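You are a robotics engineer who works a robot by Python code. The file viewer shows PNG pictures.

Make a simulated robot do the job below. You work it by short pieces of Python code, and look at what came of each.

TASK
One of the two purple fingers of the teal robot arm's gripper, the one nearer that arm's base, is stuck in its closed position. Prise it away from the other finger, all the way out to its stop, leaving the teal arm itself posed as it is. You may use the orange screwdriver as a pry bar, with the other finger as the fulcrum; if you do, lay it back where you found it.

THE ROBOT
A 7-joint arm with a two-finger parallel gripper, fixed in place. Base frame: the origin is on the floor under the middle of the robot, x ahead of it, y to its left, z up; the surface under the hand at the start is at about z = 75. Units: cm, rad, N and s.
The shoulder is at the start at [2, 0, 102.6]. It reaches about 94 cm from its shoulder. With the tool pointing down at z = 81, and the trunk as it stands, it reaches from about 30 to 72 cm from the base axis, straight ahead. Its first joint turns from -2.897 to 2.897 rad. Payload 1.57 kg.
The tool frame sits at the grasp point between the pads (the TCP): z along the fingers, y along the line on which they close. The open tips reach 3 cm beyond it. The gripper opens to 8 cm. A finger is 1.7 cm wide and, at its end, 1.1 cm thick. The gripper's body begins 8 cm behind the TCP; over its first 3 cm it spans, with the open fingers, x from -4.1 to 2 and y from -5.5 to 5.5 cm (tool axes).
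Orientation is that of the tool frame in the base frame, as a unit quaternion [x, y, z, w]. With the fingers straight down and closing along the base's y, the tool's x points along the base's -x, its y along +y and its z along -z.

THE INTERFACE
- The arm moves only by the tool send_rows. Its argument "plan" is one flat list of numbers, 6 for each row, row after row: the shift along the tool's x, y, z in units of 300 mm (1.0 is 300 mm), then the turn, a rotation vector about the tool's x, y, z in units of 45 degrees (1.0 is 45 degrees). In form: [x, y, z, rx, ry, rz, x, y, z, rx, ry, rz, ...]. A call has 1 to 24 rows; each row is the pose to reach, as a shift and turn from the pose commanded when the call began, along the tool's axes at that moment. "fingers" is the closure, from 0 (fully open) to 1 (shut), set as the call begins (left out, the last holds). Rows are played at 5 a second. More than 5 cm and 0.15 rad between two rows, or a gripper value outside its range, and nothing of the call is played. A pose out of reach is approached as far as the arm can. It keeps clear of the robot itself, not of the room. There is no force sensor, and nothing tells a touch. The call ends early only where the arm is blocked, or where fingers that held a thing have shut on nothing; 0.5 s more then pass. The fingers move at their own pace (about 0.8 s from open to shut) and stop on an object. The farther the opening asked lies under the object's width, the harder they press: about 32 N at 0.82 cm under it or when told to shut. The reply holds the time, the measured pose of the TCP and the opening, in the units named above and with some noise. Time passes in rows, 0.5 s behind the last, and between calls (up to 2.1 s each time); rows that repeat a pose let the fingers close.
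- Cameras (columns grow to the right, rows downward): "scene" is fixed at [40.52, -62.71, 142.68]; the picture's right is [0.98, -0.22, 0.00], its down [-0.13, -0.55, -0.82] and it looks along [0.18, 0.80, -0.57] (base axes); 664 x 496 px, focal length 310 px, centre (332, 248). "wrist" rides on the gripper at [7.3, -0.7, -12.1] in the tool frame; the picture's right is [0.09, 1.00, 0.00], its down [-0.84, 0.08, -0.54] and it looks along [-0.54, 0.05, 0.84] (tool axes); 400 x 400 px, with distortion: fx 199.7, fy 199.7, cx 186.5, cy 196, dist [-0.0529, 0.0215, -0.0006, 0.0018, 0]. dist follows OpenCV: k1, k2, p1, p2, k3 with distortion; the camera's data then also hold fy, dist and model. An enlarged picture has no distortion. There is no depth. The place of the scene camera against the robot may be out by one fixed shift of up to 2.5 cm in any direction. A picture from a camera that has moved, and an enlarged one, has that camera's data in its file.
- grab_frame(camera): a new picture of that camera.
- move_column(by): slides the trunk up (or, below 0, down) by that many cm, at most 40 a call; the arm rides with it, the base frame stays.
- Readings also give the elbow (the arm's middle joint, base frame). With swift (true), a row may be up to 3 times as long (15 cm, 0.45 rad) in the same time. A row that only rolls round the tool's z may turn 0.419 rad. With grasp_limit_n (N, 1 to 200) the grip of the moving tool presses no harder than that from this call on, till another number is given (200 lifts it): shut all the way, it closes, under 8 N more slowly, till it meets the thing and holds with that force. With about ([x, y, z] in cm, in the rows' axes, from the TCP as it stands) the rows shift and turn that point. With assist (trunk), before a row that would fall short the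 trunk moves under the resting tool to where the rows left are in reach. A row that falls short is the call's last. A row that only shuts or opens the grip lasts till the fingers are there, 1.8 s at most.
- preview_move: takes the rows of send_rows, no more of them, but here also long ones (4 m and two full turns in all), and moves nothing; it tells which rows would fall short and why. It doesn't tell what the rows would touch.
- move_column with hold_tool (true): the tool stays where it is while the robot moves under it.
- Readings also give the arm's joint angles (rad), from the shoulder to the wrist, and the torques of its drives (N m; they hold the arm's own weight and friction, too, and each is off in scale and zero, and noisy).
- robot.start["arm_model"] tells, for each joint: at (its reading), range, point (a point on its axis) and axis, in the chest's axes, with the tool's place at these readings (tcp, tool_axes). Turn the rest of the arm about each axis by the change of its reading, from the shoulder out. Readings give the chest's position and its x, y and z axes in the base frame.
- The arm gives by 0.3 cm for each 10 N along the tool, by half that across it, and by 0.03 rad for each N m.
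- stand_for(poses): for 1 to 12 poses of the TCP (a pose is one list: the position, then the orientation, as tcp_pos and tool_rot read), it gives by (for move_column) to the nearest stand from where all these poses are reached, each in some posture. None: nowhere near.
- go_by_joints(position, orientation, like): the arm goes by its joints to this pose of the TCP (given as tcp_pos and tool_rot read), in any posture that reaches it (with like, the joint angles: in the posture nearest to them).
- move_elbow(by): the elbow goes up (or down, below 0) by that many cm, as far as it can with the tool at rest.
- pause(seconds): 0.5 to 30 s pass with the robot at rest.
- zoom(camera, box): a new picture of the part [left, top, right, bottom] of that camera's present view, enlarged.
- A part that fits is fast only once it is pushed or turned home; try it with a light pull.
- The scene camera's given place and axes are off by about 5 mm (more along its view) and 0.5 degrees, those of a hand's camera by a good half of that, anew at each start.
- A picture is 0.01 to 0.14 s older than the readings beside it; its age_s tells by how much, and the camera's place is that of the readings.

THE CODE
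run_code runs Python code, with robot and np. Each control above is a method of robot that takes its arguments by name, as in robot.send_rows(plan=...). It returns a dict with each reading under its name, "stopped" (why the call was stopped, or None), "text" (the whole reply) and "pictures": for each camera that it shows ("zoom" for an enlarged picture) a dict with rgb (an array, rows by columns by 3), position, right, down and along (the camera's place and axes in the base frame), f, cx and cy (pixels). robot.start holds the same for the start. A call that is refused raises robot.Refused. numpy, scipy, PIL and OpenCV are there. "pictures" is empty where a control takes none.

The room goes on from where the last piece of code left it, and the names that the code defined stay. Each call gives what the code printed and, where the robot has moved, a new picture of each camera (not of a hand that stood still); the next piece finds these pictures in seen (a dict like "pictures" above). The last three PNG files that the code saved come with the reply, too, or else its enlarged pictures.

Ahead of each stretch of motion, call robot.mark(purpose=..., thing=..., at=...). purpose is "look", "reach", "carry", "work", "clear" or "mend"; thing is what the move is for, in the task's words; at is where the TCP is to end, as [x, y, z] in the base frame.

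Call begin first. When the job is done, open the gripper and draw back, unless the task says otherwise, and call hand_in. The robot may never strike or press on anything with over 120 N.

Request:
begin()

```text
The code runs in /workdir/runs/start0.
time_s: 0.0
tcp_pos: [14.08, 46.65, 115.03]
tool_rot: [-0.001, 1.0, 0.001, 0.0]
opening: 7.99
joint angles: [-1.271, 0.265, 0.059, 1.377, -0.016, 1.497, 1.326]
joint torques: [-1.98, -14.45, -0.64, -6.49, -0.33, 0.11, 0.19]
elbow: [5.52, 12.44, 136.4]
trunk travel left (down, up): [-4.1, 7.4]
chest position: [-0.02, -0.02, 102.73]
chest axes: [[1.0, 0.0004, 0.0], [-0.0004, 1.0, 0.0], [0.0, 0.0, 1.0]]
at 0 s; pictures: scene, wrist
```

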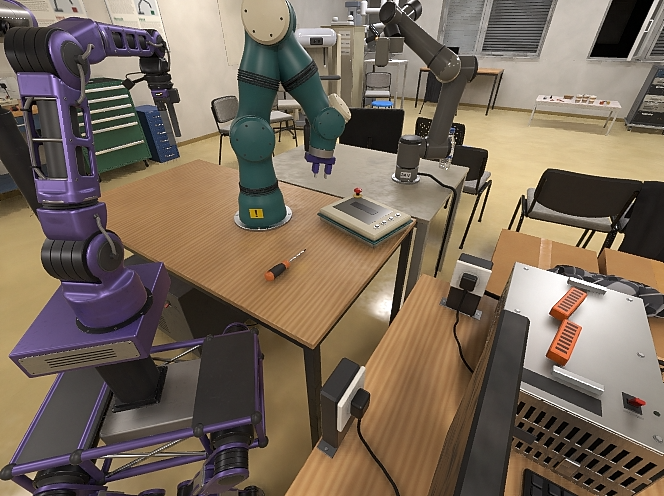

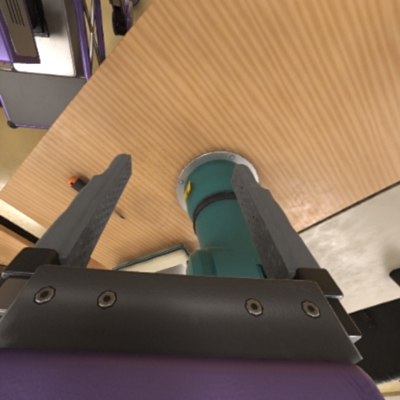

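```python
print(robot.start['text'])
print(robot.start['arm_model'])
for k,p in robot.start['pictures'].items():
    print(k,{a:b for a,b in p.items() if a!='rgb'})
z1=robot.zoom(camera='scene',box=[280,110,370,190])
z2=robot.zoom(camera='scene',box=[245,225,335,295])
z3=robot.zoom(camera='scene',box=[200,0,440,280])
```

```text
time_s: 0.0
tcp_pos: [14.08, 46.65, 115.03]
tool_rot: [-0.001, 1.0, 0.001, 0.0]
opening: 7.99
joint angles: [-1.271, 0.265, 0.059, 1.377, -0.016, 1.497, 1.326]
joint torques: [-1.98, -14.45, -0.64, -6.49, -0.33, 0.11, 0.19]
elbow: [5.52, 12.44, 136.4]
trunk travel left (down, up): [-4.1, 7.4]
chest position: [-0.02, -0.02, 102.73]
chest axes: [[1.0, 0.0004, 0.0], [-0.0004, 1.0, 0.0], [0.0, 0.0, 1.0]]
{'at': [-1.27025, 0.26599, 0.06004, 1.37637, -0.01553, 1.49837, 1.32732], 'range': [[-2.86234, 2.86234], [-1.46608, 2.05949], [-2.56563, 2.56563], [0.03491, 2.56563], [-2.86234, 2.86234], [-2.00713, 2.00713], [-3.00197, 3.00197]], 'point': [[2.0, 0.0, -15.0], [2.0, 0.0, 0.0], [2.84, 2.71, 10.42], [5.62, 12.42, 33.79], [8.41, 23.5, 36.58], [14.09, 46.55, 34.89], [14.09, 46.56, 27.89]], 'axis': [[0.0, 0.0, -1.0], [-0.9552, 0.2961, 0.0], [0.0778, 0.2511, 0.9648], [-0.9706, 0.2403, 0.0158], [0.2386, 0.9685, -0.071], [-0.971, 0.2393, 0.0003], [0.0, 0.0014, -1.0]], 'slides': [False, False, False, False, False, False, False], 'tcp': [14.09, 46.58, 12.39], 'tool_axes': [[-1.0, -0.0019, 0.0], [-0.0019, 1.0, 0.0014], [0.0, 0.0014, -1.0]]}
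scene {'position': array([ 40.52, -62.71, 142.68]), 'right': array([ 0.9753, -0.221 ,  0.    ]), 'down': array([-0.1256, -0.5546, -0.8226]), 'along': array([ 0.1818,  0.8023, -0.5686]), 'f': 310.4, 'cx': 332.0, 'cy': 248.0, 'age_s': 0.035}
wrist {'position': array([  6.74,  45.95, 127.01]), 'right': array([-0.0942,  0.9955,  0.0014]), 'down': array([0.8374, 0.0785, 0.5409]), 'along': array([ 0.5384,  0.0522, -0.8411]), 'f': 199.7, 'cx': 186.5, 'cy': 196.0, 'fy': 199.7, 'dist': array([-0.0529,  0.0215, -0.0006,  0.0018,  0.    ]), 'model': 'radial', 'age_s': 0.037}
at 0 s; pictures: 002_zoom.png, 003_zoom.png, 004_zoom.png
```

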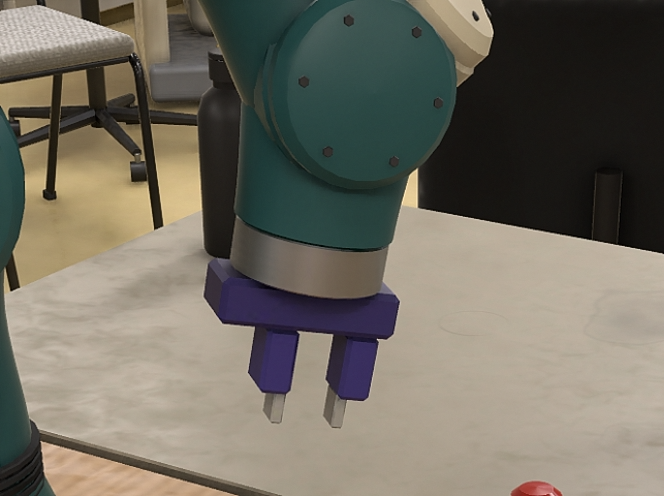

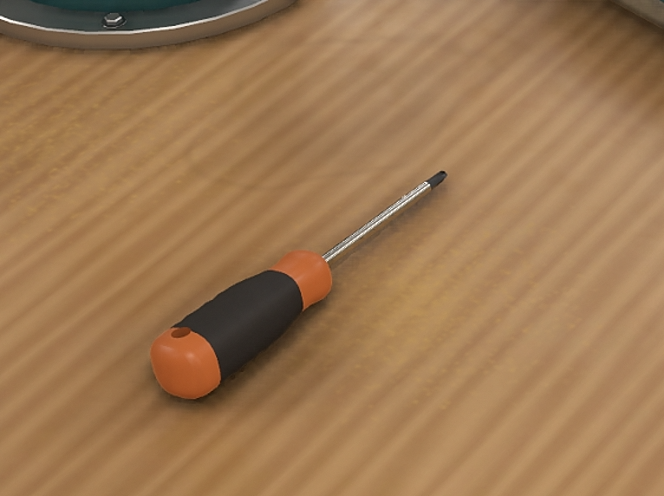

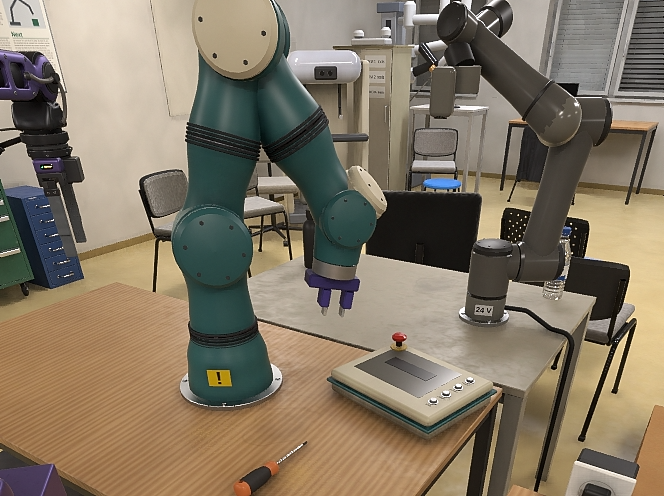

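```python
import cv2
from PIL import Image
from scipy.spatial.transform import Rotation as Rot
def ray(p,u,v):
    if 'dist' in p and p.get('dist') is not None and np.any(p['dist']):
        K=np.array([[p['f'],0,p['cx']],[0,p.get('fy',p['f']),p['cy']],[0,0,1]])
        x,y=cv2.undistortPoints(np.array([[[u,v]]],float),K,np.array(p['dist']))[0,0]
    else:
        x=(u-p['cx'])/p['f']; y=(v-p['cy'])/p['f']
    d=p['right']*x+p['down']*y+p['along']
    return np.array(p['position'],float), d/np.linalg.norm(d)
def onz(p,u,v,z):
    o,d=ray(p,u,v); return o+d*(z-o[2])/d[2]
def proj(p,X):
    X=np.array(X,float)-p['position']
    c=np.array([X@p['right'],X@p['down'],X@p['along']])
    if 'dist' in p and p.get('dist') is not None and np.any(p['dist']):
        K=np.array([[p['f'],0,p['cx']],[0,p.get('fy',p['f']),p['cy']],[0,0,1]])
        return cv2.projectPoints(c[None],np.zeros(3),np.zeros(3),K,np.array(p['dist']))[0][0,0]
    return np.array([p['cx']+p['f']*c[0]/c[2],p['cy']+p['f']*c[1]/c[2]])
def tri(rs):
    A=np.zeros((3,3));b=np.zeros(3)
    for o,d in rs:
        M=np.eye(3)-np.outer(d,d);A+=M;b+=M@o
    X=np.linalg.solve(A,b)
    return X,[float(np.linalg.norm(np.cross(X-o,d))) for o,d in rs]
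np.set_printoptions(precision=3,suppress=True)
S=robot.start['pictures']['scene'];W0=robot.start['pictures']['wrist']
Z1=z1['pictures']['zoom'];Z2=z2['pictures']['zoom'];Z3=z3['pictures']['zoom']
print({a:b for a,b in Z1.items() if a!='rgb'})
print('sd butt',onz(Z2,178,368,76.5),'neck',onz(Z2,322,262,76.3),'tip',onz(Z2,445,174,75.8))
print('base', onz(Z3,180,388,75.5),onz(Z3,283,378,75.5),onz(Z3,228,408,75.5))
for uv in [(314,346),(416,222),(197,160),(107,195)]: print(uv,onz(S,*uv,75))
for z in [85,90,95,100,105]: print(z,onz(Z1,275,421,z),onz(Z1,335,427,z))
for uv in [(318,214),(376,244),(414,222),(358,196)]: print('pendant',uv,onz(S,*uv,77))
z4=robot.zoom(camera='scene',box=[297,143,345,183])
z5=robot.zoom(camera='wrist',box=[40,130,300,330])
```

```text
{'position': array([ 40.52, -62.71, 142.68]), 'right': array([ 0.975, -0.221,  0.   ]), 'down': array([-0.126, -0.555, -0.823]), 'along': array([ 0.182,  0.802, -0.569]), 'f': 1924.6, 'cx': 375.4, 'cy': 855.6, 'age_s': 0.035}
sd butt [37.428 18.928 76.5  ] neck [44.878 25.878 76.3  ] tip [52.118 32.822 75.8  ]
base [24.97 63.45 75.5 ] [50.538 62.997 75.5  ] [36.235 51.136 75.5  ]
(314, 346) [ 47.513 -10.415  75.   ]
(416, 222) [102.316  44.147  75.   ]
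(197, 160) [ -1.206 150.316  75.   ]
(107, 195) [-39.107 104.409  75.   ]
85 [64.518 78.771 85.   ] [68.85  76.539 85.   ]
90 [62.438 66.506 90.   ] [66.394 64.468 90.   ]
95 [60.357 54.242 95.   ] [63.938 52.398 95.   ]
100 [ 58.277  41.978 100.   ] [ 61.483  40.327 100.   ]
105 [ 56.197  29.713 105.   ] [ 59.027  28.256 105.   ]
pendant (318, 214) [61.325 57.123 77.   ]
pendant (376, 244) [78.383 28.88  77.   ]
pendant (414, 222) [99.664 41.176 77.   ]
pendant (358, 196) [83.901 70.954 77.   ]
at 0 s; pictures: 005_zoom.png, 006_zoom.png
```

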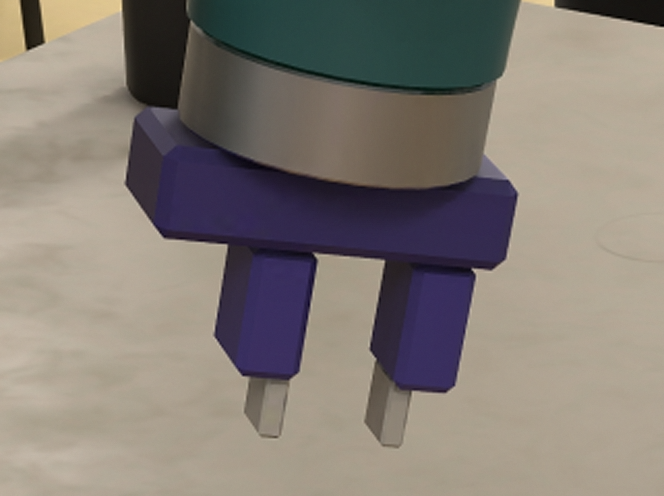

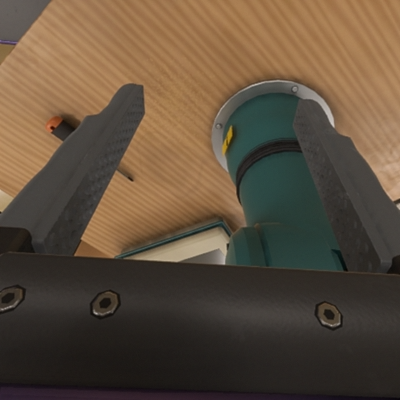

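```python
Z4=z4['pictures']['zoom'];Z5=z5['pictures']['zoom']
from scipy.optimize import least_squares
pts=np.array([(348,20),(417,32),(438,103),(394,161),(327,152),(303,82)],float)
def hexres(x):
    o,d=ray(Z1,x[0],x[1]); C=o+d*110
    R=Rot.from_euler('ZYX',[x[2],x[3],x[4]]).as_matrix()
    return np.concatenate([proj(Z1,C+R@np.array([0,-np.sin(k*np.pi/3),np.cos(k*np.pi/3)])*x[5])-pts[k] for k in range(6)])
for a in [0.8,1.2,1.6,2.0]:
    r=least_squares(hexres,[370,90,a,0,-0.3,4]); print(np.degrees(r.x[2:5]),r.x[5],r.cost)
def avgzoom(cam,box,n=6):
    ps=[robot.zoom(camera=cam,box=box)['pictures']['zoom'] for i in range(n)]
    p=dict(ps[-1]); p['rgb']=np.mean([q['rgb'].astype(float) for q in ps],0).astype(np.uint8)
    for k in ['position','right','down','along']: p[k]=np.mean([q[k] for q in ps],0)
    return p
def save(p,name,s=1,gamma=1.0):
    im=p['rgb'] if isinstance(p,dict) else p
    im=(255*(im/255.)**gamma).astype(np.uint8)
    if s!=1: im=cv2.resize(im,None,fx=s,fy=s,interpolation=cv2.INTER_CUBIC)
    Image.fromarray(im).save(name)
G0=avgzoom('scene',[297,143,345,183]); save(G0,'g0.png',1.5,0.6)
A0=avgzoom('scene',[215,0,375,240]); save(A0,'a0.png',1.5,0.8)
SD0=avgzoom('scene',[255,238,315,288]); save(SD0,'sd0.png',1.5,0.8)
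```

```text
[ 60.424  21.565 -25.761] 3.8018987427354207 3.524548259672416
[ 93.585   2.971 -18.405] 3.809184887355162 0.34578175368095515
[ 93.585   2.971 -18.405] 3.8091848920214653 0.3457817536807781
[ 93.585   2.971 -18.405] 3.8091848818950633 0.34578175368108127
at 0 s; pictures: g0.png, a0.png, sd0.png
```

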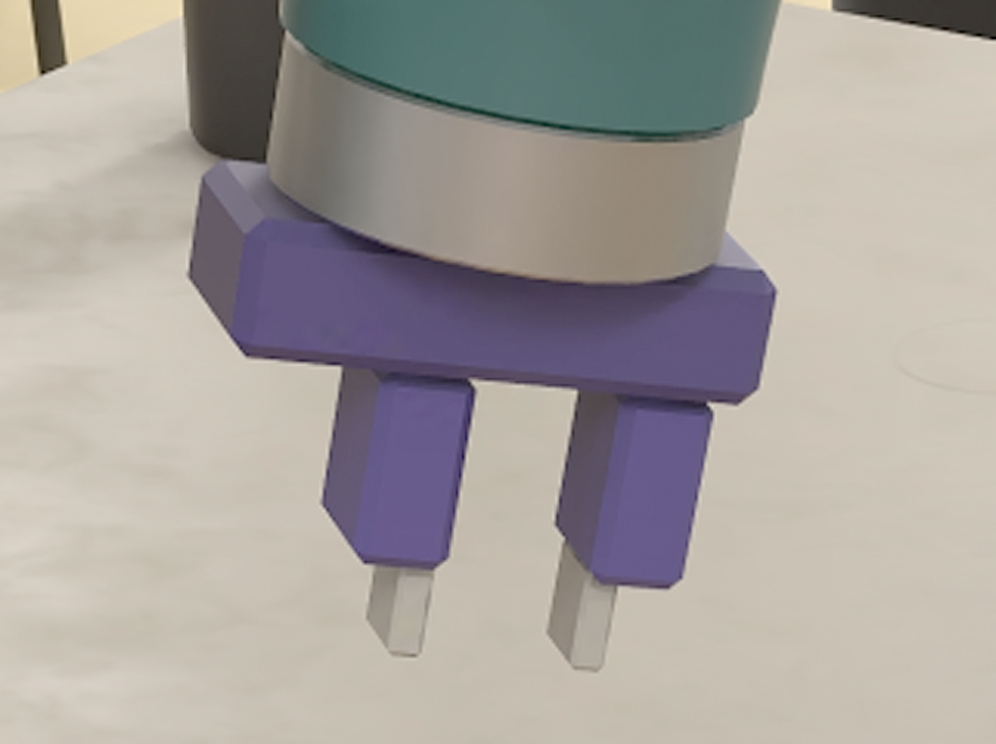

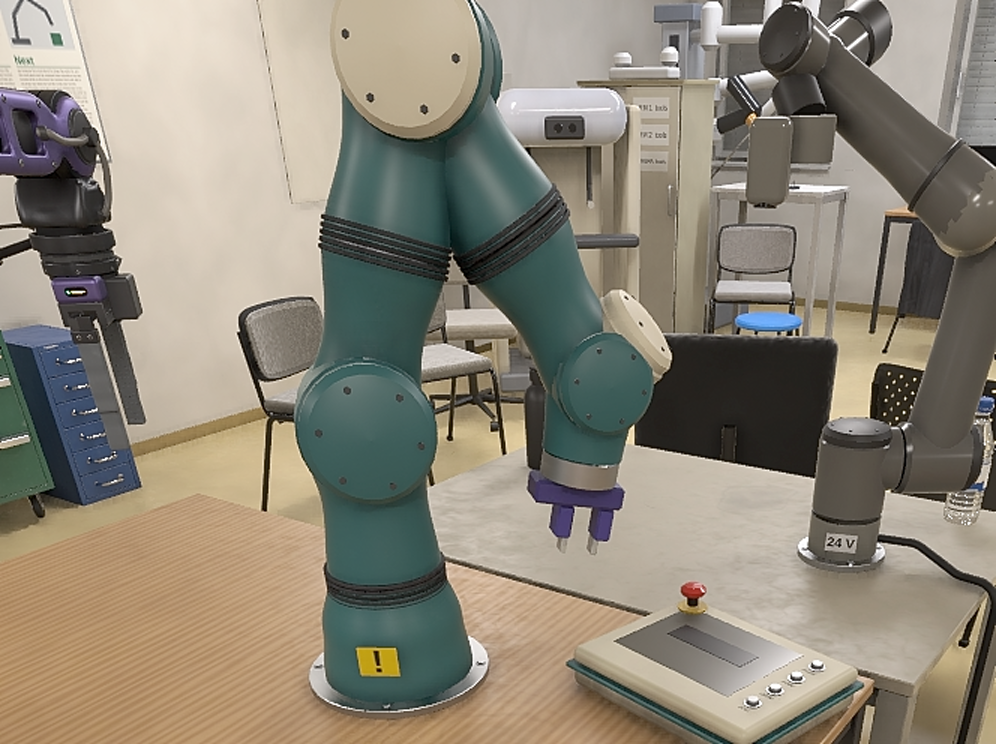

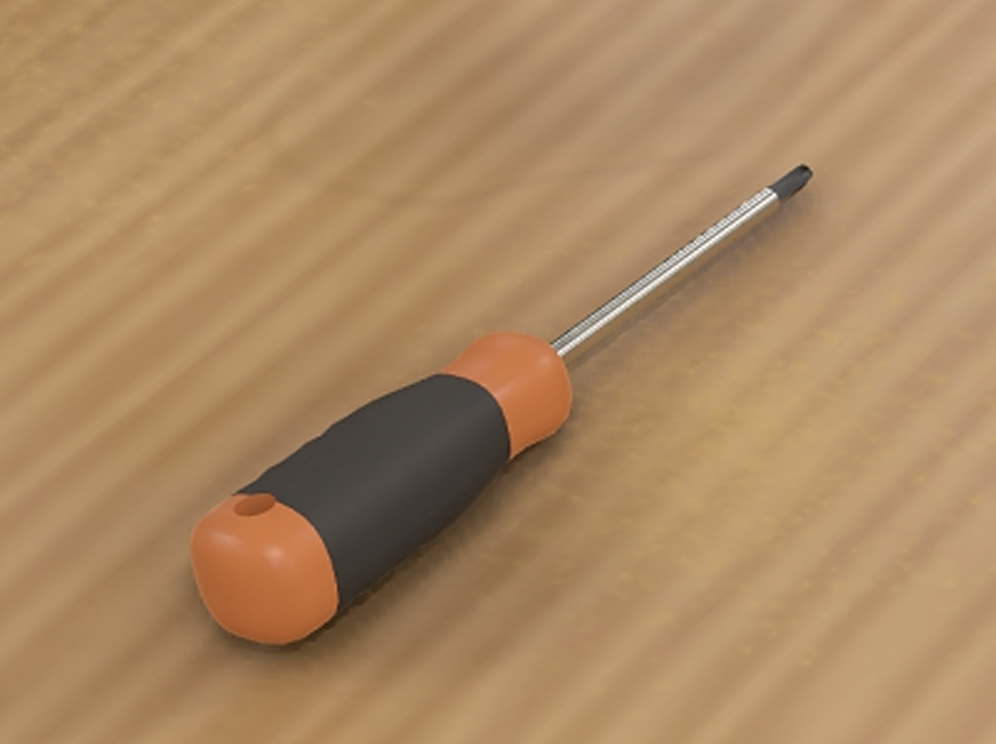

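```python
def fit_hex(P,pts,ks,dist):
    def res(x):
        o,d=ray(P,x[0],x[1]); C=o+d*dist
        R=Rot.from_euler('ZYX',[x[2],0,x[3]]).as_matrix()
        return np.concatenate([proj(P,C+R@np.array([0,-np.sin(k*np.pi/3),np.cos(k*np.pi/3)])*x[4])-pts[i] for i,k in enumerate(ks)])
    for a in [1.0,1.4,1.7,2.0]:
        r=least_squares(res,[*pts.mean(0),a,-0.3,4]); print(np.degrees(r.x[2:4]),r.x[4],r.x[:2],r.cost)
fit_hex(Z1,pts,range(6),125)
SH=avgzoom('scene',[225,110,285,170]); save(SH,'sh.png',1.5,0.7)
EL=avgzoom('scene',[236,0,296,55]); save(EL,'el.png',1.5,0.9)
WB=avgzoom('wrist',[50,130,270,290]); save(WB,'wb.png',2.5,0.9)
for uv in [(177,190),(259,180),(218,151),(190,161),(245,159)]: print(uv,onz(W0,*uv,76))
for uv in [(308,675),(489,662),(398,709),(335,700),(465,695)]: print(uv,onz(A0,uv[0]/1.5,uv[1]/1.5,76))
print('sd',onz(Z5,49,120,76.5),onz(Z5,134,181,76.5))
print(tri([ray(Z5,134,181),ray(SD0,808/1.5,171/1.5)]))
print(tri([ray(Z5,49,120),ray(SD0,245/1.5,585/1.5)]))
```

```text
[ 93.374 -18.801] 4.350481893299818 [371.51   92.528] 1.7063882785796767
[ 93.374 -18.801] 4.350481752335267 [371.51   92.528] 1.7063882786821558
[ 93.374 -18.801] 4.3504822628751905 [371.51   92.528] 1.7063882786571996
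[ 93.374 -18.801] 4.350482080329107 [371.51   92.528] 1.706388278562491
(177, 190) [37.54  46.097 76.   ]
(259, 180) [31.932 69.551 76.   ]
(218, 151) [24.444 56.11  76.   ]
(190, 161) [27.984 48.993 76.   ]
(245, 159) [25.969 63.854 76.   ]
(308, 675) [24.842 63.744 76.   ]
(489, 662) [50.341 61.928 76.   ]
(398, 709) [36.904 51.454 76.   ]
(335, 700) [28.652 55.748 76.   ]
(465, 695) [46.016 53.192 76.   ]
sd [36.181 14.774 76.5  ] [49.785 29.815 76.5  ]
(array([50.901, 30.072, 76.873]), [1.1479852253413478, 1.1479852253413463])
(array([36.431, 15.909, 78.158]), [1.1192500651841832, 1.1192500651841872])
at 0 s; pictures: sh.png, el.png, wb.png
```

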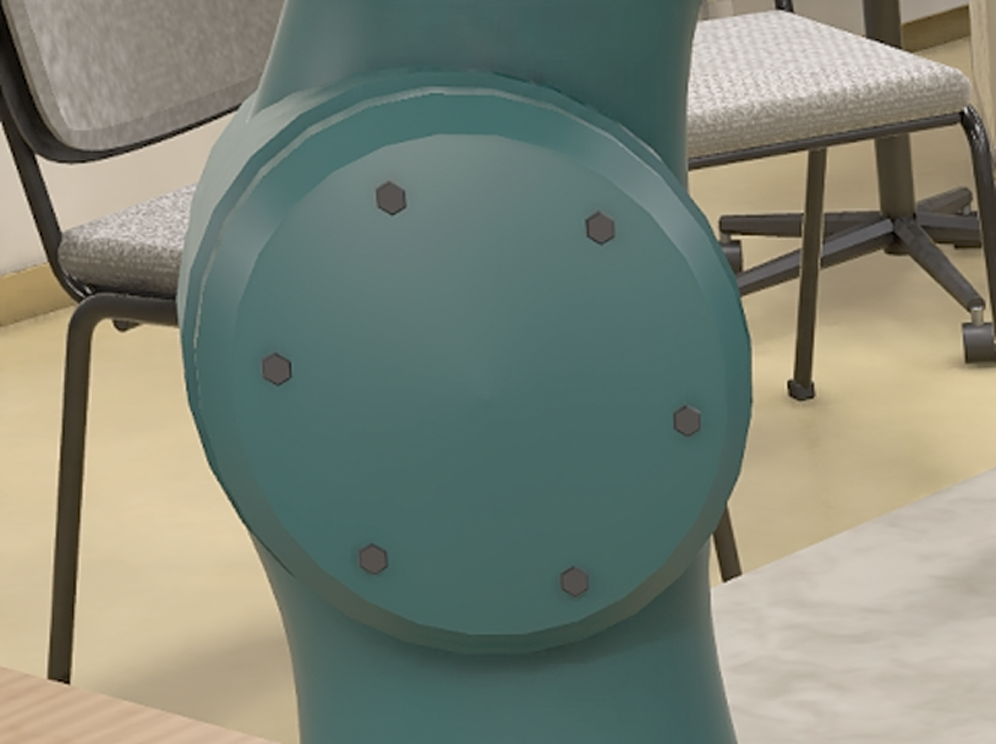

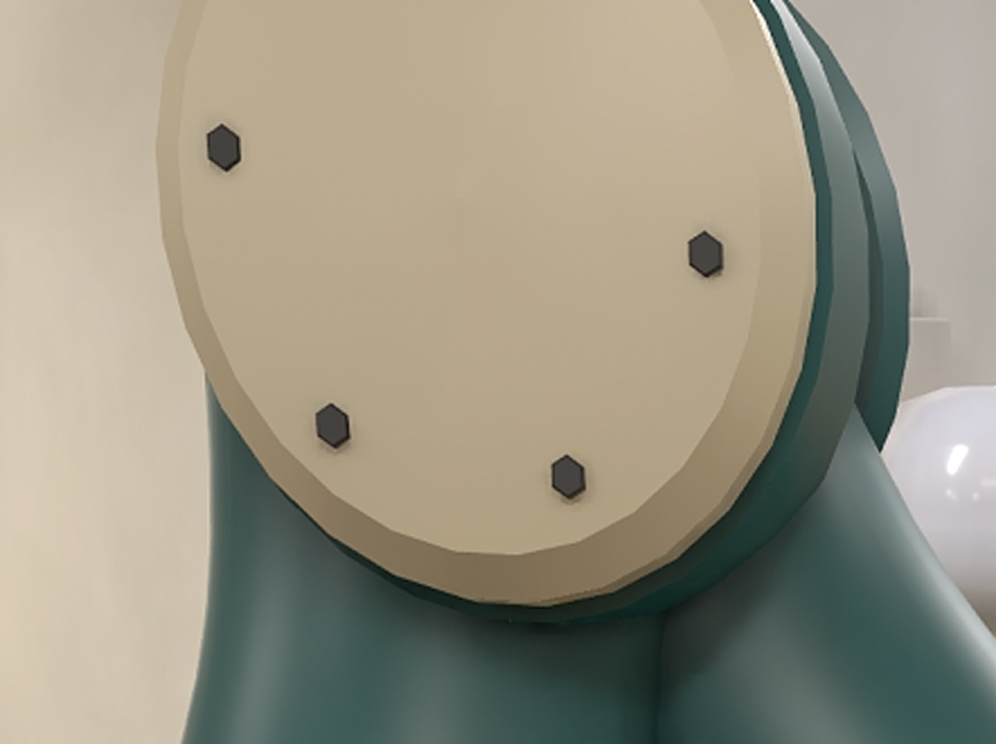

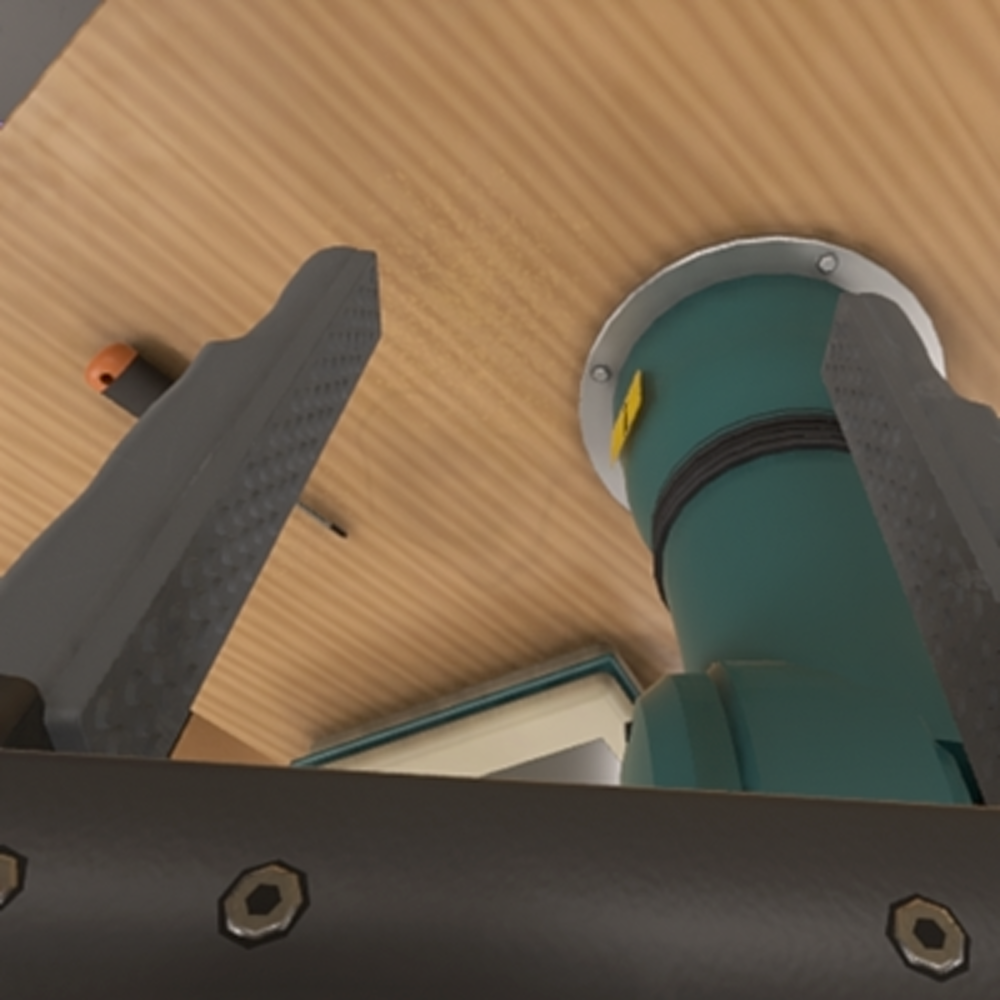

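```python
fit_hex(SH,np.array([(391,198),(600,228),(687,421),(575,581),(373,559),(277,369)])/1.5,range(6),120)
fit_hex(EL,np.array([(705,254),(568,477),(332,426),(223,147)])/1.5,[2,3,4,5],110)
# gripper orientation by line directions
def plane_n(P,a,b,s=1.5):
    n=np.cross(ray(P,a[0]/s,a[1]/s)[1],ray(P,b[0]/s,b[1]/s)[1]);return n/np.linalg.norm(n)
Lx=[((250,357),(738,403))]
Ly=[((190,275),(245,355)),((323,505),(363,562)),((228,163),(268,220))]
Lz=[((476,392),(449,556)),((712,410),(682,578)),((341,370),(323,502)),((579,392),(557,522)),((286,35),(268,160)),((745,120),(724,235))]
def res(x):
    R=Rot.from_euler('ZYX',x).as_matrix()
    return np.array([plane_n(G0,*l)@R[:,0]*4 for l in Lx]+[plane_n(G0,*l)@R[:,1] for l in Ly]+[plane_n(G0,*l)@R[:,2] for l in Lz])
r=least_squares(res,[0,0,0]);print(np.degrees(r.x),r.fun)
AM=robot.start['arm_model']
def fk(q,chest=np.array([0,0,102.7])):
    R=np.eye(3);t=np.zeros(3);pts=[];axs=[]
    for i in range(7):
        p=np.array(AM['point'][i]);a=np.array(AM['axis'][i]);a=a/np.linalg.norm(a)
        pts.append(R@p+t+chest);axs.append(R@a)
        Ri=Rot.from_rotvec(a*(q[i]-AM['at'][i])).as_matrix()
        t=R@(p-Ri@p)+t;R=R@Ri
    return R@np.array(AM['tcp'])+t+chest, R@np.array(AM['tool_axes']).T, np.array(pts), np.array(axs)
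print(fk(AM['at'])[:3])
print([k for k in robot.start])
ME=avgzoom('scene',[130,50,200,145]); save(ME,'me.png',1.5,0.7)
BB=avgzoom('scene',[228,190,298,240]); save(BB,'bb.png',1.5,0.8)
PP=avgzoom('scene',[310,175,420,255]); save(PP,'pp.png',1.5,0.8)
```

```text
[ 94.241 -18.31 ] 5.790604027638222 [323.758 263.892] 5.054228703256909
[ 94.241 -18.31 ] 5.7906039118636565 [323.758 263.892] 5.054228704212421
[ 94.241 -18.31 ] 5.790603978977477 [323.758 263.892] 5.054228703589946
[ 94.242 -18.31 ] 5.790604520595403 [323.758 263.892] 5.054228705788536
[ 74.275 -19.545] 4.996600464862412 [308.962 133.898] 2.9757268717097713
[ 74.275 -19.545] 4.996600752461063 [308.962 133.898] 2.9757268718238405
[ 74.275 -19.545] 4.996600515986976 [308.962 133.898] 2.9757268717201226
[ 74.275 -19.545] 4.996599965888188 [308.962 133.898] 2.9757268718498664
[ 3.253 10.818 -0.761] [-0.    -0.001 -0.008  0.009  0.005 -0.003 -0.011  0.     0.005  0.003]
(array([ 14.09,  46.58, 115.09]), array([[-1.   , -0.002,  0.   ],
       [-0.002,  1.   ,  0.001],
       [ 0.   ,  0.001, -1.   ]]), array([[  2.  ,   0.  ,  87.7 ],
       [  2.  ,   0.  , 102.7 ],
       [  2.84,   2.71, 113.12],
       [  5.62,  12.42, 136.49],
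       [  8.41,  23.5 , 139.28],
       [ 14.09,  46.55, 137.59],
       [ 14.09,  46.56, 130.59]]))
['stopped', 'text', 'time_s', 'tcp_pos', 'tool_rot', 'opening', 'joint angles', 'joint torques', 'elbow', 'trunk travel left (down, up)', 'chest position', 'chest axes', 'pictures', 'arm_model']
at 0 s; pictures: me.png, bb.png, pp.png
```

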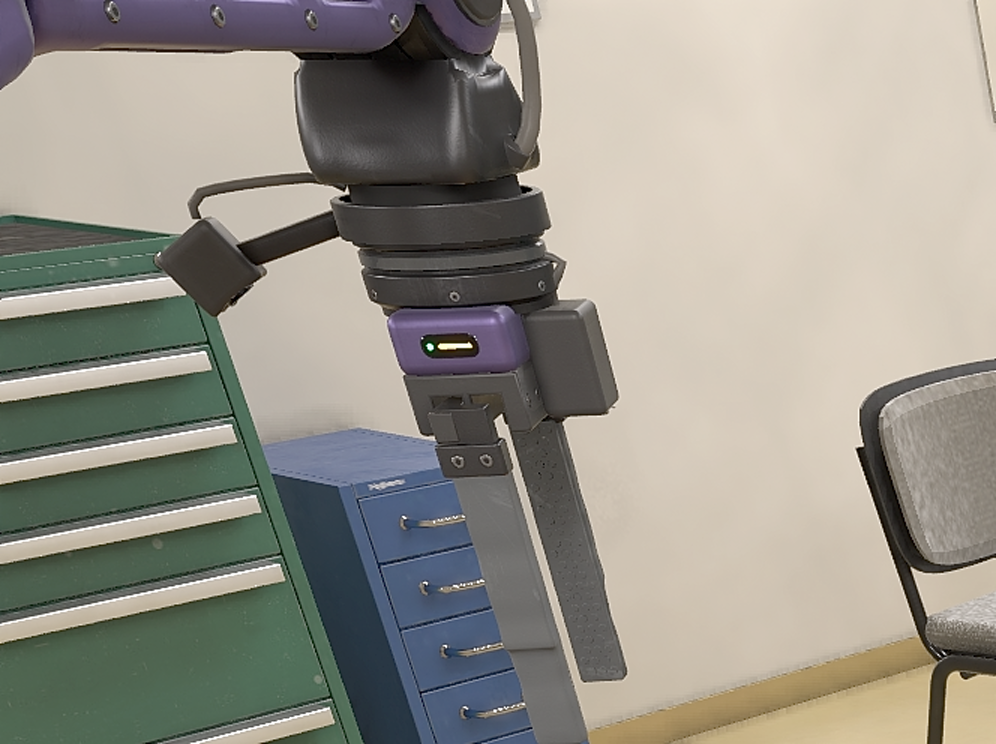

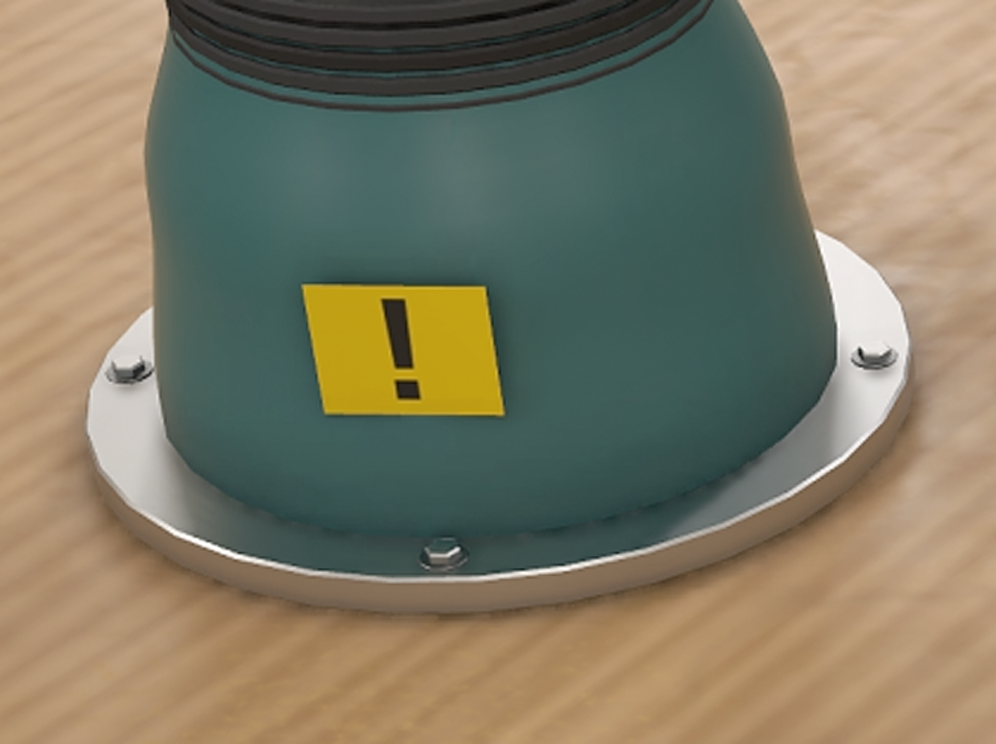

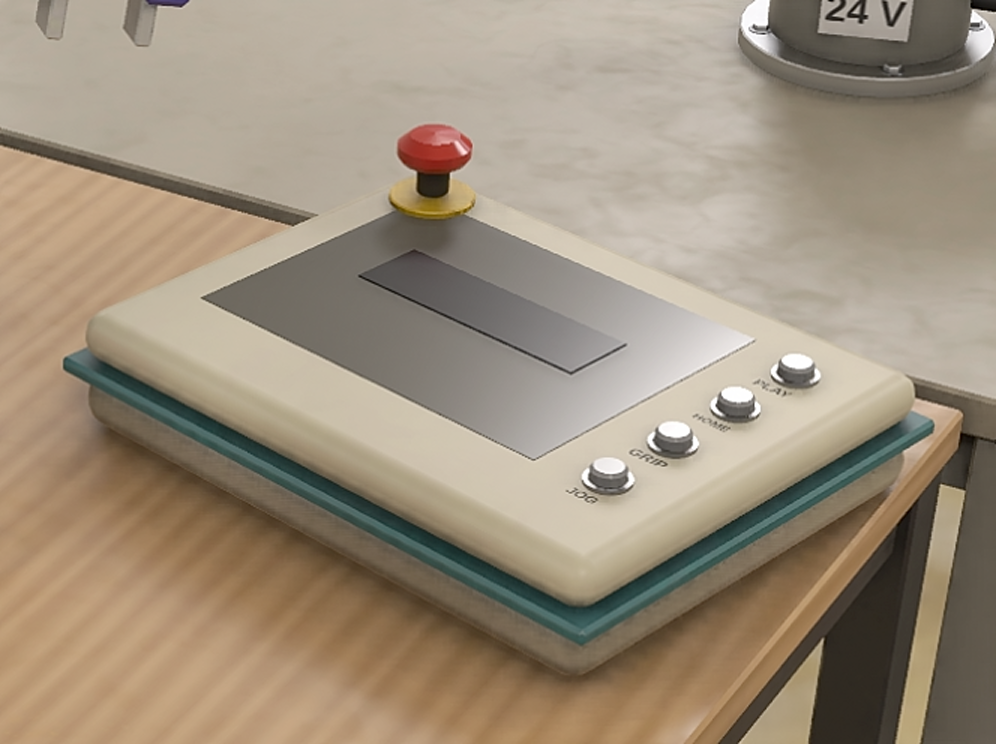

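```python
def R_(P,uv,s): return ray(P,uv[0]/s,uv[1]/s)
pairs=[(R_(BB,(443,547),1.5),R_(WB,(599,374),2.5)),
(R_(BB,(127,363),1.5),R_(WB,(828,263),2.5)),
(R_(SD0,(808,171),1.5),R_(WB,(346,535),2.5)),
(R_(SD0,(255,505),1.5),R_(WB,(106,378),2.5)),
(R_(BB,(324,413),1.5),R_(WB,(640,371),2.5)),
(R_(BB,(486,287),1.5),R_(WB,(615,461),2.5)),
(R_(PP,(63,359),1.5),R_(WB,(611,653),2.5)),
(R_(PP,(581,637),1.5),R_(WB,(290,765),2.5)),
]
known=[(R_(ME,(604,680),1.5),np.array([14.08,50.65,112.03]))]
def corr(r,x): return r[0]+x[:3],Rot.from_rotvec(x[3:6]).apply(r[1])
def res(x):
    out=[]
    for a,b in pairs:
        a=corr(a,x[:6]);b=corr(b,x[6:]);n=np.cross(a[1],b[1]);n/=np.linalg.norm(n)
        out.append((a[0]-b[0])@n/0.15)
    for a,X in known:
        a=corr(a,x[:6]);out+=list(np.cross(X-a[0],a[1])/0.15)
    X=tri([corr(pairs[3][0],x[:6]),corr(pairs[3][1],x[6:])])[0]; out.append((X[2]-78.1)/0.5)
    return np.r_[out,x[:3]/1.5,x[3:6]/0.006,x[6:9]/0.25,x[9:]/0.004]
r=least_squares(res,np.zeros(12),loss='soft_l1');print(r.x,r.fun)
cs=r.x[:6].copy()
for a,b in pairs: print(tri([corr(a,cs),corr(b,r.x[6:])]))
o,d=corr(R_(G0,(520,480),1.5),cs)
for y in [45,50,55,60,65]: print(o+d*(y-o[1])/d[1])
```

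```text
[-0.243  0.097 -1.484 -0.011  0.003  0.001  0.265  0.059  0.143  0.002
 -0.003 -0.   ] [-0.413  0.09  -0.118 -0.179  2.165 -2.414 -0.891  1.093 -0.216  0.071
  0.472 -0.15  -0.162  0.065 -0.99  -1.819  0.45   0.096  1.06   0.237
  0.574  0.474 -0.694 -0.047]
(array([35.209, 47.175, 76.287]), [0.030969654353439072, 0.030969654353437962])
(array([26.284, 60.513, 76.046]), [0.006775534350803977, 0.006775534350803427])
(array([51.249, 29.318, 75.331]), [0.008874834857521578, 0.008874834857516455])
(array([37.403, 16.022, 78.025]), [0.01344466413465801, 0.013444664134646796])
(array([32.631, 49.502, 79.774]), [0.16240062725291052, 0.1624006272529154])
(array([37.267, 48.487, 83.45 ]), [0.18108439224093328, 0.18108439224090617])
(array([59.247, 50.063, 77.984]), [0.06684382881317552, 0.06684382881318987])
(array([75.238, 23.398, 78.067]), [0.08200298014967267, 0.08200298014966134])
[60.9   45.    99.193]
[61.859 50.    97.241]
[62.817 55.    95.29 ]
[63.775 60.    93.338]
[64.733 65.    91.387]
at 0 s; pictures: none, as the robot has not moved
```

```python
def cS(P,x=None):
    x=cs if x is None else x
    Q=dict(P);R=Rot.from_rotvec(x[3:6]);Q['position']=P['position']+x[:3]
    for k in ['right','down','along']:Q[k]=R.apply(P[k])
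    return Q
print([onz(cS(BB),u/1.5,v/1.5,76.2) for u,v in [(443,547),(127,363),(874,347)]])
o,d=ray(cS(SH),323.8,263.9)
im=cv2.resize(WB['rgb'],None,fx=2.5,fy=2.5,interpolation=cv2.INTER_CUBIC)
for y,c in [(46,(255,0,0)),(48,(0,255,0)),(50,(0,0,255))]:
    C=o+d*(y-o[1])/d[1];L=np.linalg.norm(C-o);rad=5.79*L/120*250/207
    print(C,L,rad,rad*283/250)
    P=[proj(WB,C+rad*np.array([np.cos(a)*.998,np.cos(a)*.06,np.sin(a)]))*2.5 for a in np.linspace(0,6.29,60)]
    cv2.polylines(im,[np.int32(P)],False,c,1)
save(im,'ov.png')
def Rtool(az,pitch,roll=0):
    a=np.radians(az);p=np.radians(pitch)
    e=np.array([np.cos(a),np.sin(a),0]);up=np.array([0,0,1.])
    z=e*np.sin(p)-up*np.cos(p);y=np.cross(up,e);x=np.cross(y,z)
    return Rot.from_rotvec(e*np.radians(roll)).as_matrix()@np.c_[x,y,z]
lo,hi=np.array(AM['range']).T
def ik(p,R,q0,cz=102.7):
    def res(q):
        pp,RR,_,_=fk(q,np.array([0,0,cz]))
        return np.r_[pp-p,20*Rot.from_matrix(RR@R.T).as_rotvec(),0.05*(q-q0)]
    r=least_squares(res,np.clip(q0,lo+1e-3,hi-1e-3),bounds=(lo,hi));return r.x,np.linalg.norm(r.fun[:6])
q0=np.array(robot.start['joint angles'])
for pit in [25,30,35,40,45]:
    for p in [(27,31,104),(38,16.5,88),(38,16.5,78),(56,47,97)]:
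        q,e=ik(np.array(p),Rtool(44,pit),q0);print(pit,p,q,round(e,2),fk(q)[2][3])
```

```text
[array([35.227, 47.357, 76.2  ]), array([26.312, 60.215, 76.2  ]), array([48.333, 56.243, 76.2  ])]
[ 38.02   46.    110.107] 112.99712579493854 6.584675506770272 7.453852673663948
[ 37.978  48.    109.534] 115.07785959663454 6.705925997026107 7.591108228633553
[ 37.937  50.    108.962] 117.15859339833052 6.8271764872819425 7.728363783603158
25 (27, 31, 104) [-1.212 -0.151 -0.257  2.242 -0.197  0.624  0.318] 0.0 [  2.16   -2.171 138.816]
25 (38, 16.5, 88) [ 0.522  0.314  0.921  2.436 -0.542  0.128  0.081] 0.0 [ 14.876  -4.095 136.265]
25 (38, 16.5, 78) [-0.489  0.526 -0.172  2.443 -0.856 -0.342  0.469] 0.0 [ 20.953   9.382 132.058]
25 (56, 47, 97) [-0.586  0.791  0.226  1.131 -0.19   0.801  0.046] 0.0 [ 24.937  16.205 125.512]
30 (27, 31, 104) [-1.243 -0.19  -0.27   2.305 -0.3    0.523  0.419] 0.0 [  1.812  -3.532 138.709]
30 (38, 16.5, 88) [-1.001  0.261 -0.745  2.488  1.659  0.397 -2.019] 0.0 [ 10.451   8.656 136.8  ]
30 (38, 16.5, 78) [-0.544  0.552 -0.255  2.486 -0.749 -0.5    0.36 ] 0.0 [ 21.176  10.533 131.518]
30 (56, 47, 97) [-0.553  0.748  0.262  1.243 -0.237  0.652  0.083] 0.0 [ 24.506  14.996 126.736]
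35 (27, 31, 104) [-1.24  -0.223 -0.254  2.367 -0.435  0.422  0.554] 0.0 [  1.372  -4.607 138.582]
35 (38, 16.5, 88) [-1.521  0.891 -1.47   2.538  1.896  1.127 -1.989] 0.0 [  6.992  28.017 125.044]
35 (38, 16.5, 78) [-0.56   0.588 -0.295  2.524 -0.676 -0.656  0.277] 0.0 [ 21.902  11.237 130.749]
35 (56, 47, 97) [-0.518  0.714  0.3    1.343 -0.307  0.509  0.141] 0.0 [ 24.224  13.895 127.643]
40 (27, 31, 104) [-1.177 -0.246 -0.187  2.428 -0.607  0.32   0.729] 0.0 [  0.564  -5.189 138.479]
40 (38, 16.5, 88) [-0.487  0.229 -0.254  2.566 -0.98  -0.462  0.538] 0.4 [ 12.658   4.62  136.966]
40 (38, 16.5, 78) [-0.556  0.632 -0.314  2.555 -0.625 -0.813  0.212] 0.0 [ 23.007  11.748 129.715]
40 (56, 47, 97) [-0.489  0.689  0.327  1.432 -0.406  0.368  0.231] 0.0 [ 23.986  13.025 128.315]
45 (27, 31, 104) [-1.    -0.261 -0.023  2.488 -0.834  0.206  0.968] 0.0 [ -1.072  -4.931 138.412]
45 (38, 16.5, 88) [-0.372  0.259 -0.173  2.566 -0.944 -0.546  0.458] 1.38 [ 14.      4.023 136.596]
45 (38, 16.5, 78) [-0.492  0.678 -0.278  2.566 -0.603 -0.942  0.145] 0.37 [ 24.754  11.084 128.556]
45 (56, 47, 97) [-0.487  0.667  0.315  1.511 -0.532  0.227  0.362] 0.0 [ 23.548  12.666 128.861]
at 0 s; pictures: ov.png
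```

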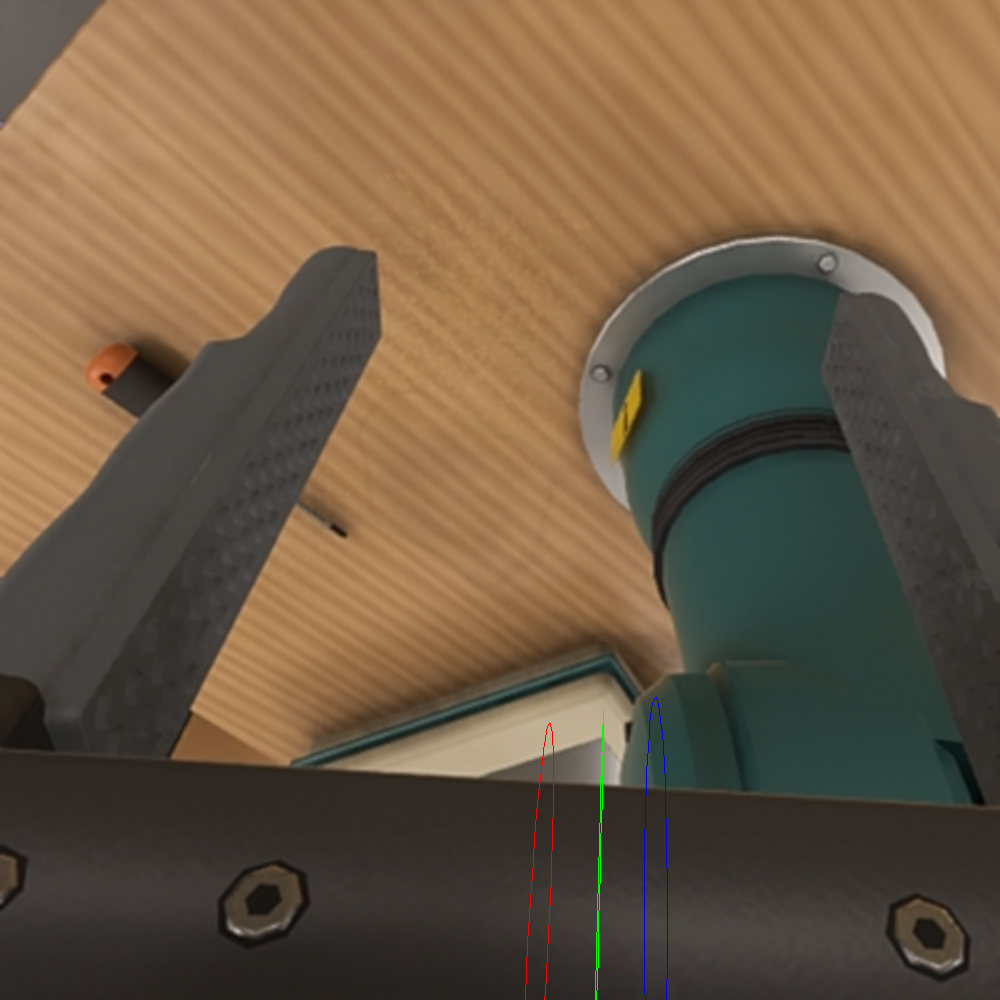

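```python
from scipy.spatial.transform import Slerp
cmd=[np.array([14.08,46.62,115.07]),Rot.from_quat([-0.001,1,0.0008,0]).as_matrix()]
def rows(poses,base=None):
    p0,R0=cmd if base is None else base
    out=[]
    for p,R in poses:
        out+=list(R0.T@(np.array(p)-p0)/30)+list(Rot.from_matrix(R0.T@R).as_rotvec()/(np.pi/4))
    return [float(v) for v in out]
def slerp(Ra,Rb,s): return Ra@Rot.from_rotvec(Rot.from_matrix(Ra.T@Rb).as_rotvec()*s).as_matrix()
def ease(t): return t*t*(3-2*t)
def line(a,b,n,f=ease):
    return [(a[0]+(np.array(b[0])-a[0])*f((i+1)/n),slerp(a[1],b[1],f((i+1)/n))) for i in range(n)]
log=[]
def go(poses,**kw):
    global last
    r=robot.send_rows(plan=rows(poses),**kw);last=r
    cmd[0]=np.array(poses[-1][0],float);cmd[1]=poses[-1][1]
    Rm=Rot.from_quat(r['tool_rot']).as_matrix()
    print(r['text']);print('err',np.array(r['tcp_pos'])-cmd[0],Rot.from_matrix(Rm@cmd[1].T).as_rotvec())
    log.append((list(cmd),r))
    return r
PRE=(np.array([38.3,16.8,86.5]),Rtool(44,35))
V1=(np.array([28.0,30.5,102.0]),Rtool(44,35))
seg1=line(cmd,V1,11)
print(robot.preview_move(plan=rows(seg1+line(V1,PRE,8)+line(PRE,(PRE[0]-[0,0,8.3],PRE[1]),4)))['text'])
```

```text
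every row is in reach
at 0 s; pictures: scene, wrist
```

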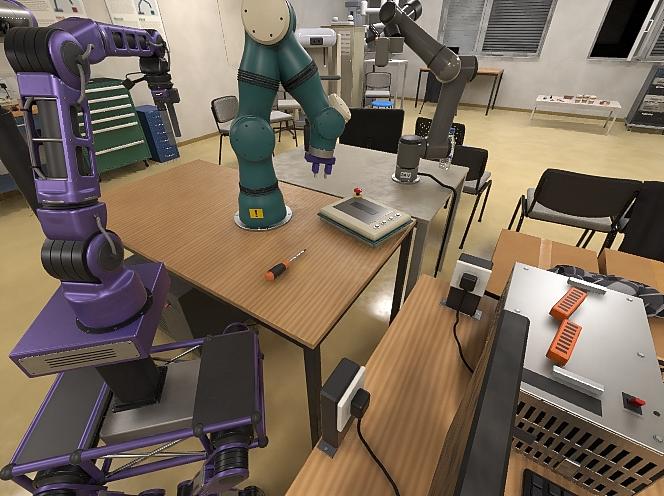

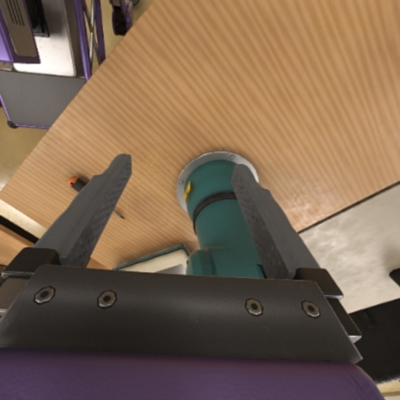

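```python
robot.mark(purpose='reach',thing='orange screwdriver',at=[38.3,16.8,78.2])
r=go(seg1,fingers=0)
W1=robot.grab_frame(camera='wrist')['pictures']['wrist']
def zat(cam,X,h,n=5,P=None):
    if P is None:
        P=robot.grab_frame(camera=cam)['pictures'][cam]
    if cam=='scene':P=cS(P)
    u,v=proj(P,X);H,Wd=P['rgb'].shape[:2]
    u=min(max(u,h),Wd-h);v=min(max(v,h),H-h)
    return avgzoom(cam,[int(u-h),int(v-h),int(u+h),int(v+h)],n)
G1=zat('wrist',[63,57,95],34);save(G1,'g1.png',2.5,0.7)
SD1=zat('wrist',[43,21,76.5],62);save(SD1,'sd1.png',2.5,0.9)
```

```text
time_s: 4.2
tcp_pos: [27.99, 30.33, 101.85]
tool_rot: [-0.356, 0.885, 0.111, 0.278]
opening: 7.99
joint angles: [0.831, 0.555, 2.03, 2.4, -1.215, 0.737, 1.201]
joint torques: [-2.42, -5.24, 2.1, -5.88, -0.67, 0.02, 0.25]
elbow: [16.3, -10.73, 134.17]
joints allow a turn about the tool's z of: [2.269, -4.189]
trunk travel left (down, up): [-4.1, 7.4]
chest position: [-0.02, -0.03, 102.77]
chest axes: [[1.0, 0.0, 0.0], [0.0, 1.0, 0.0001], [0.0, -0.0001, 1.0]]
err [-0.01 -0.17 -0.15] [-0.003  0.001 -0.004]
at 4 s; pictures: scene, wrist, g1.png, sd1.png
```

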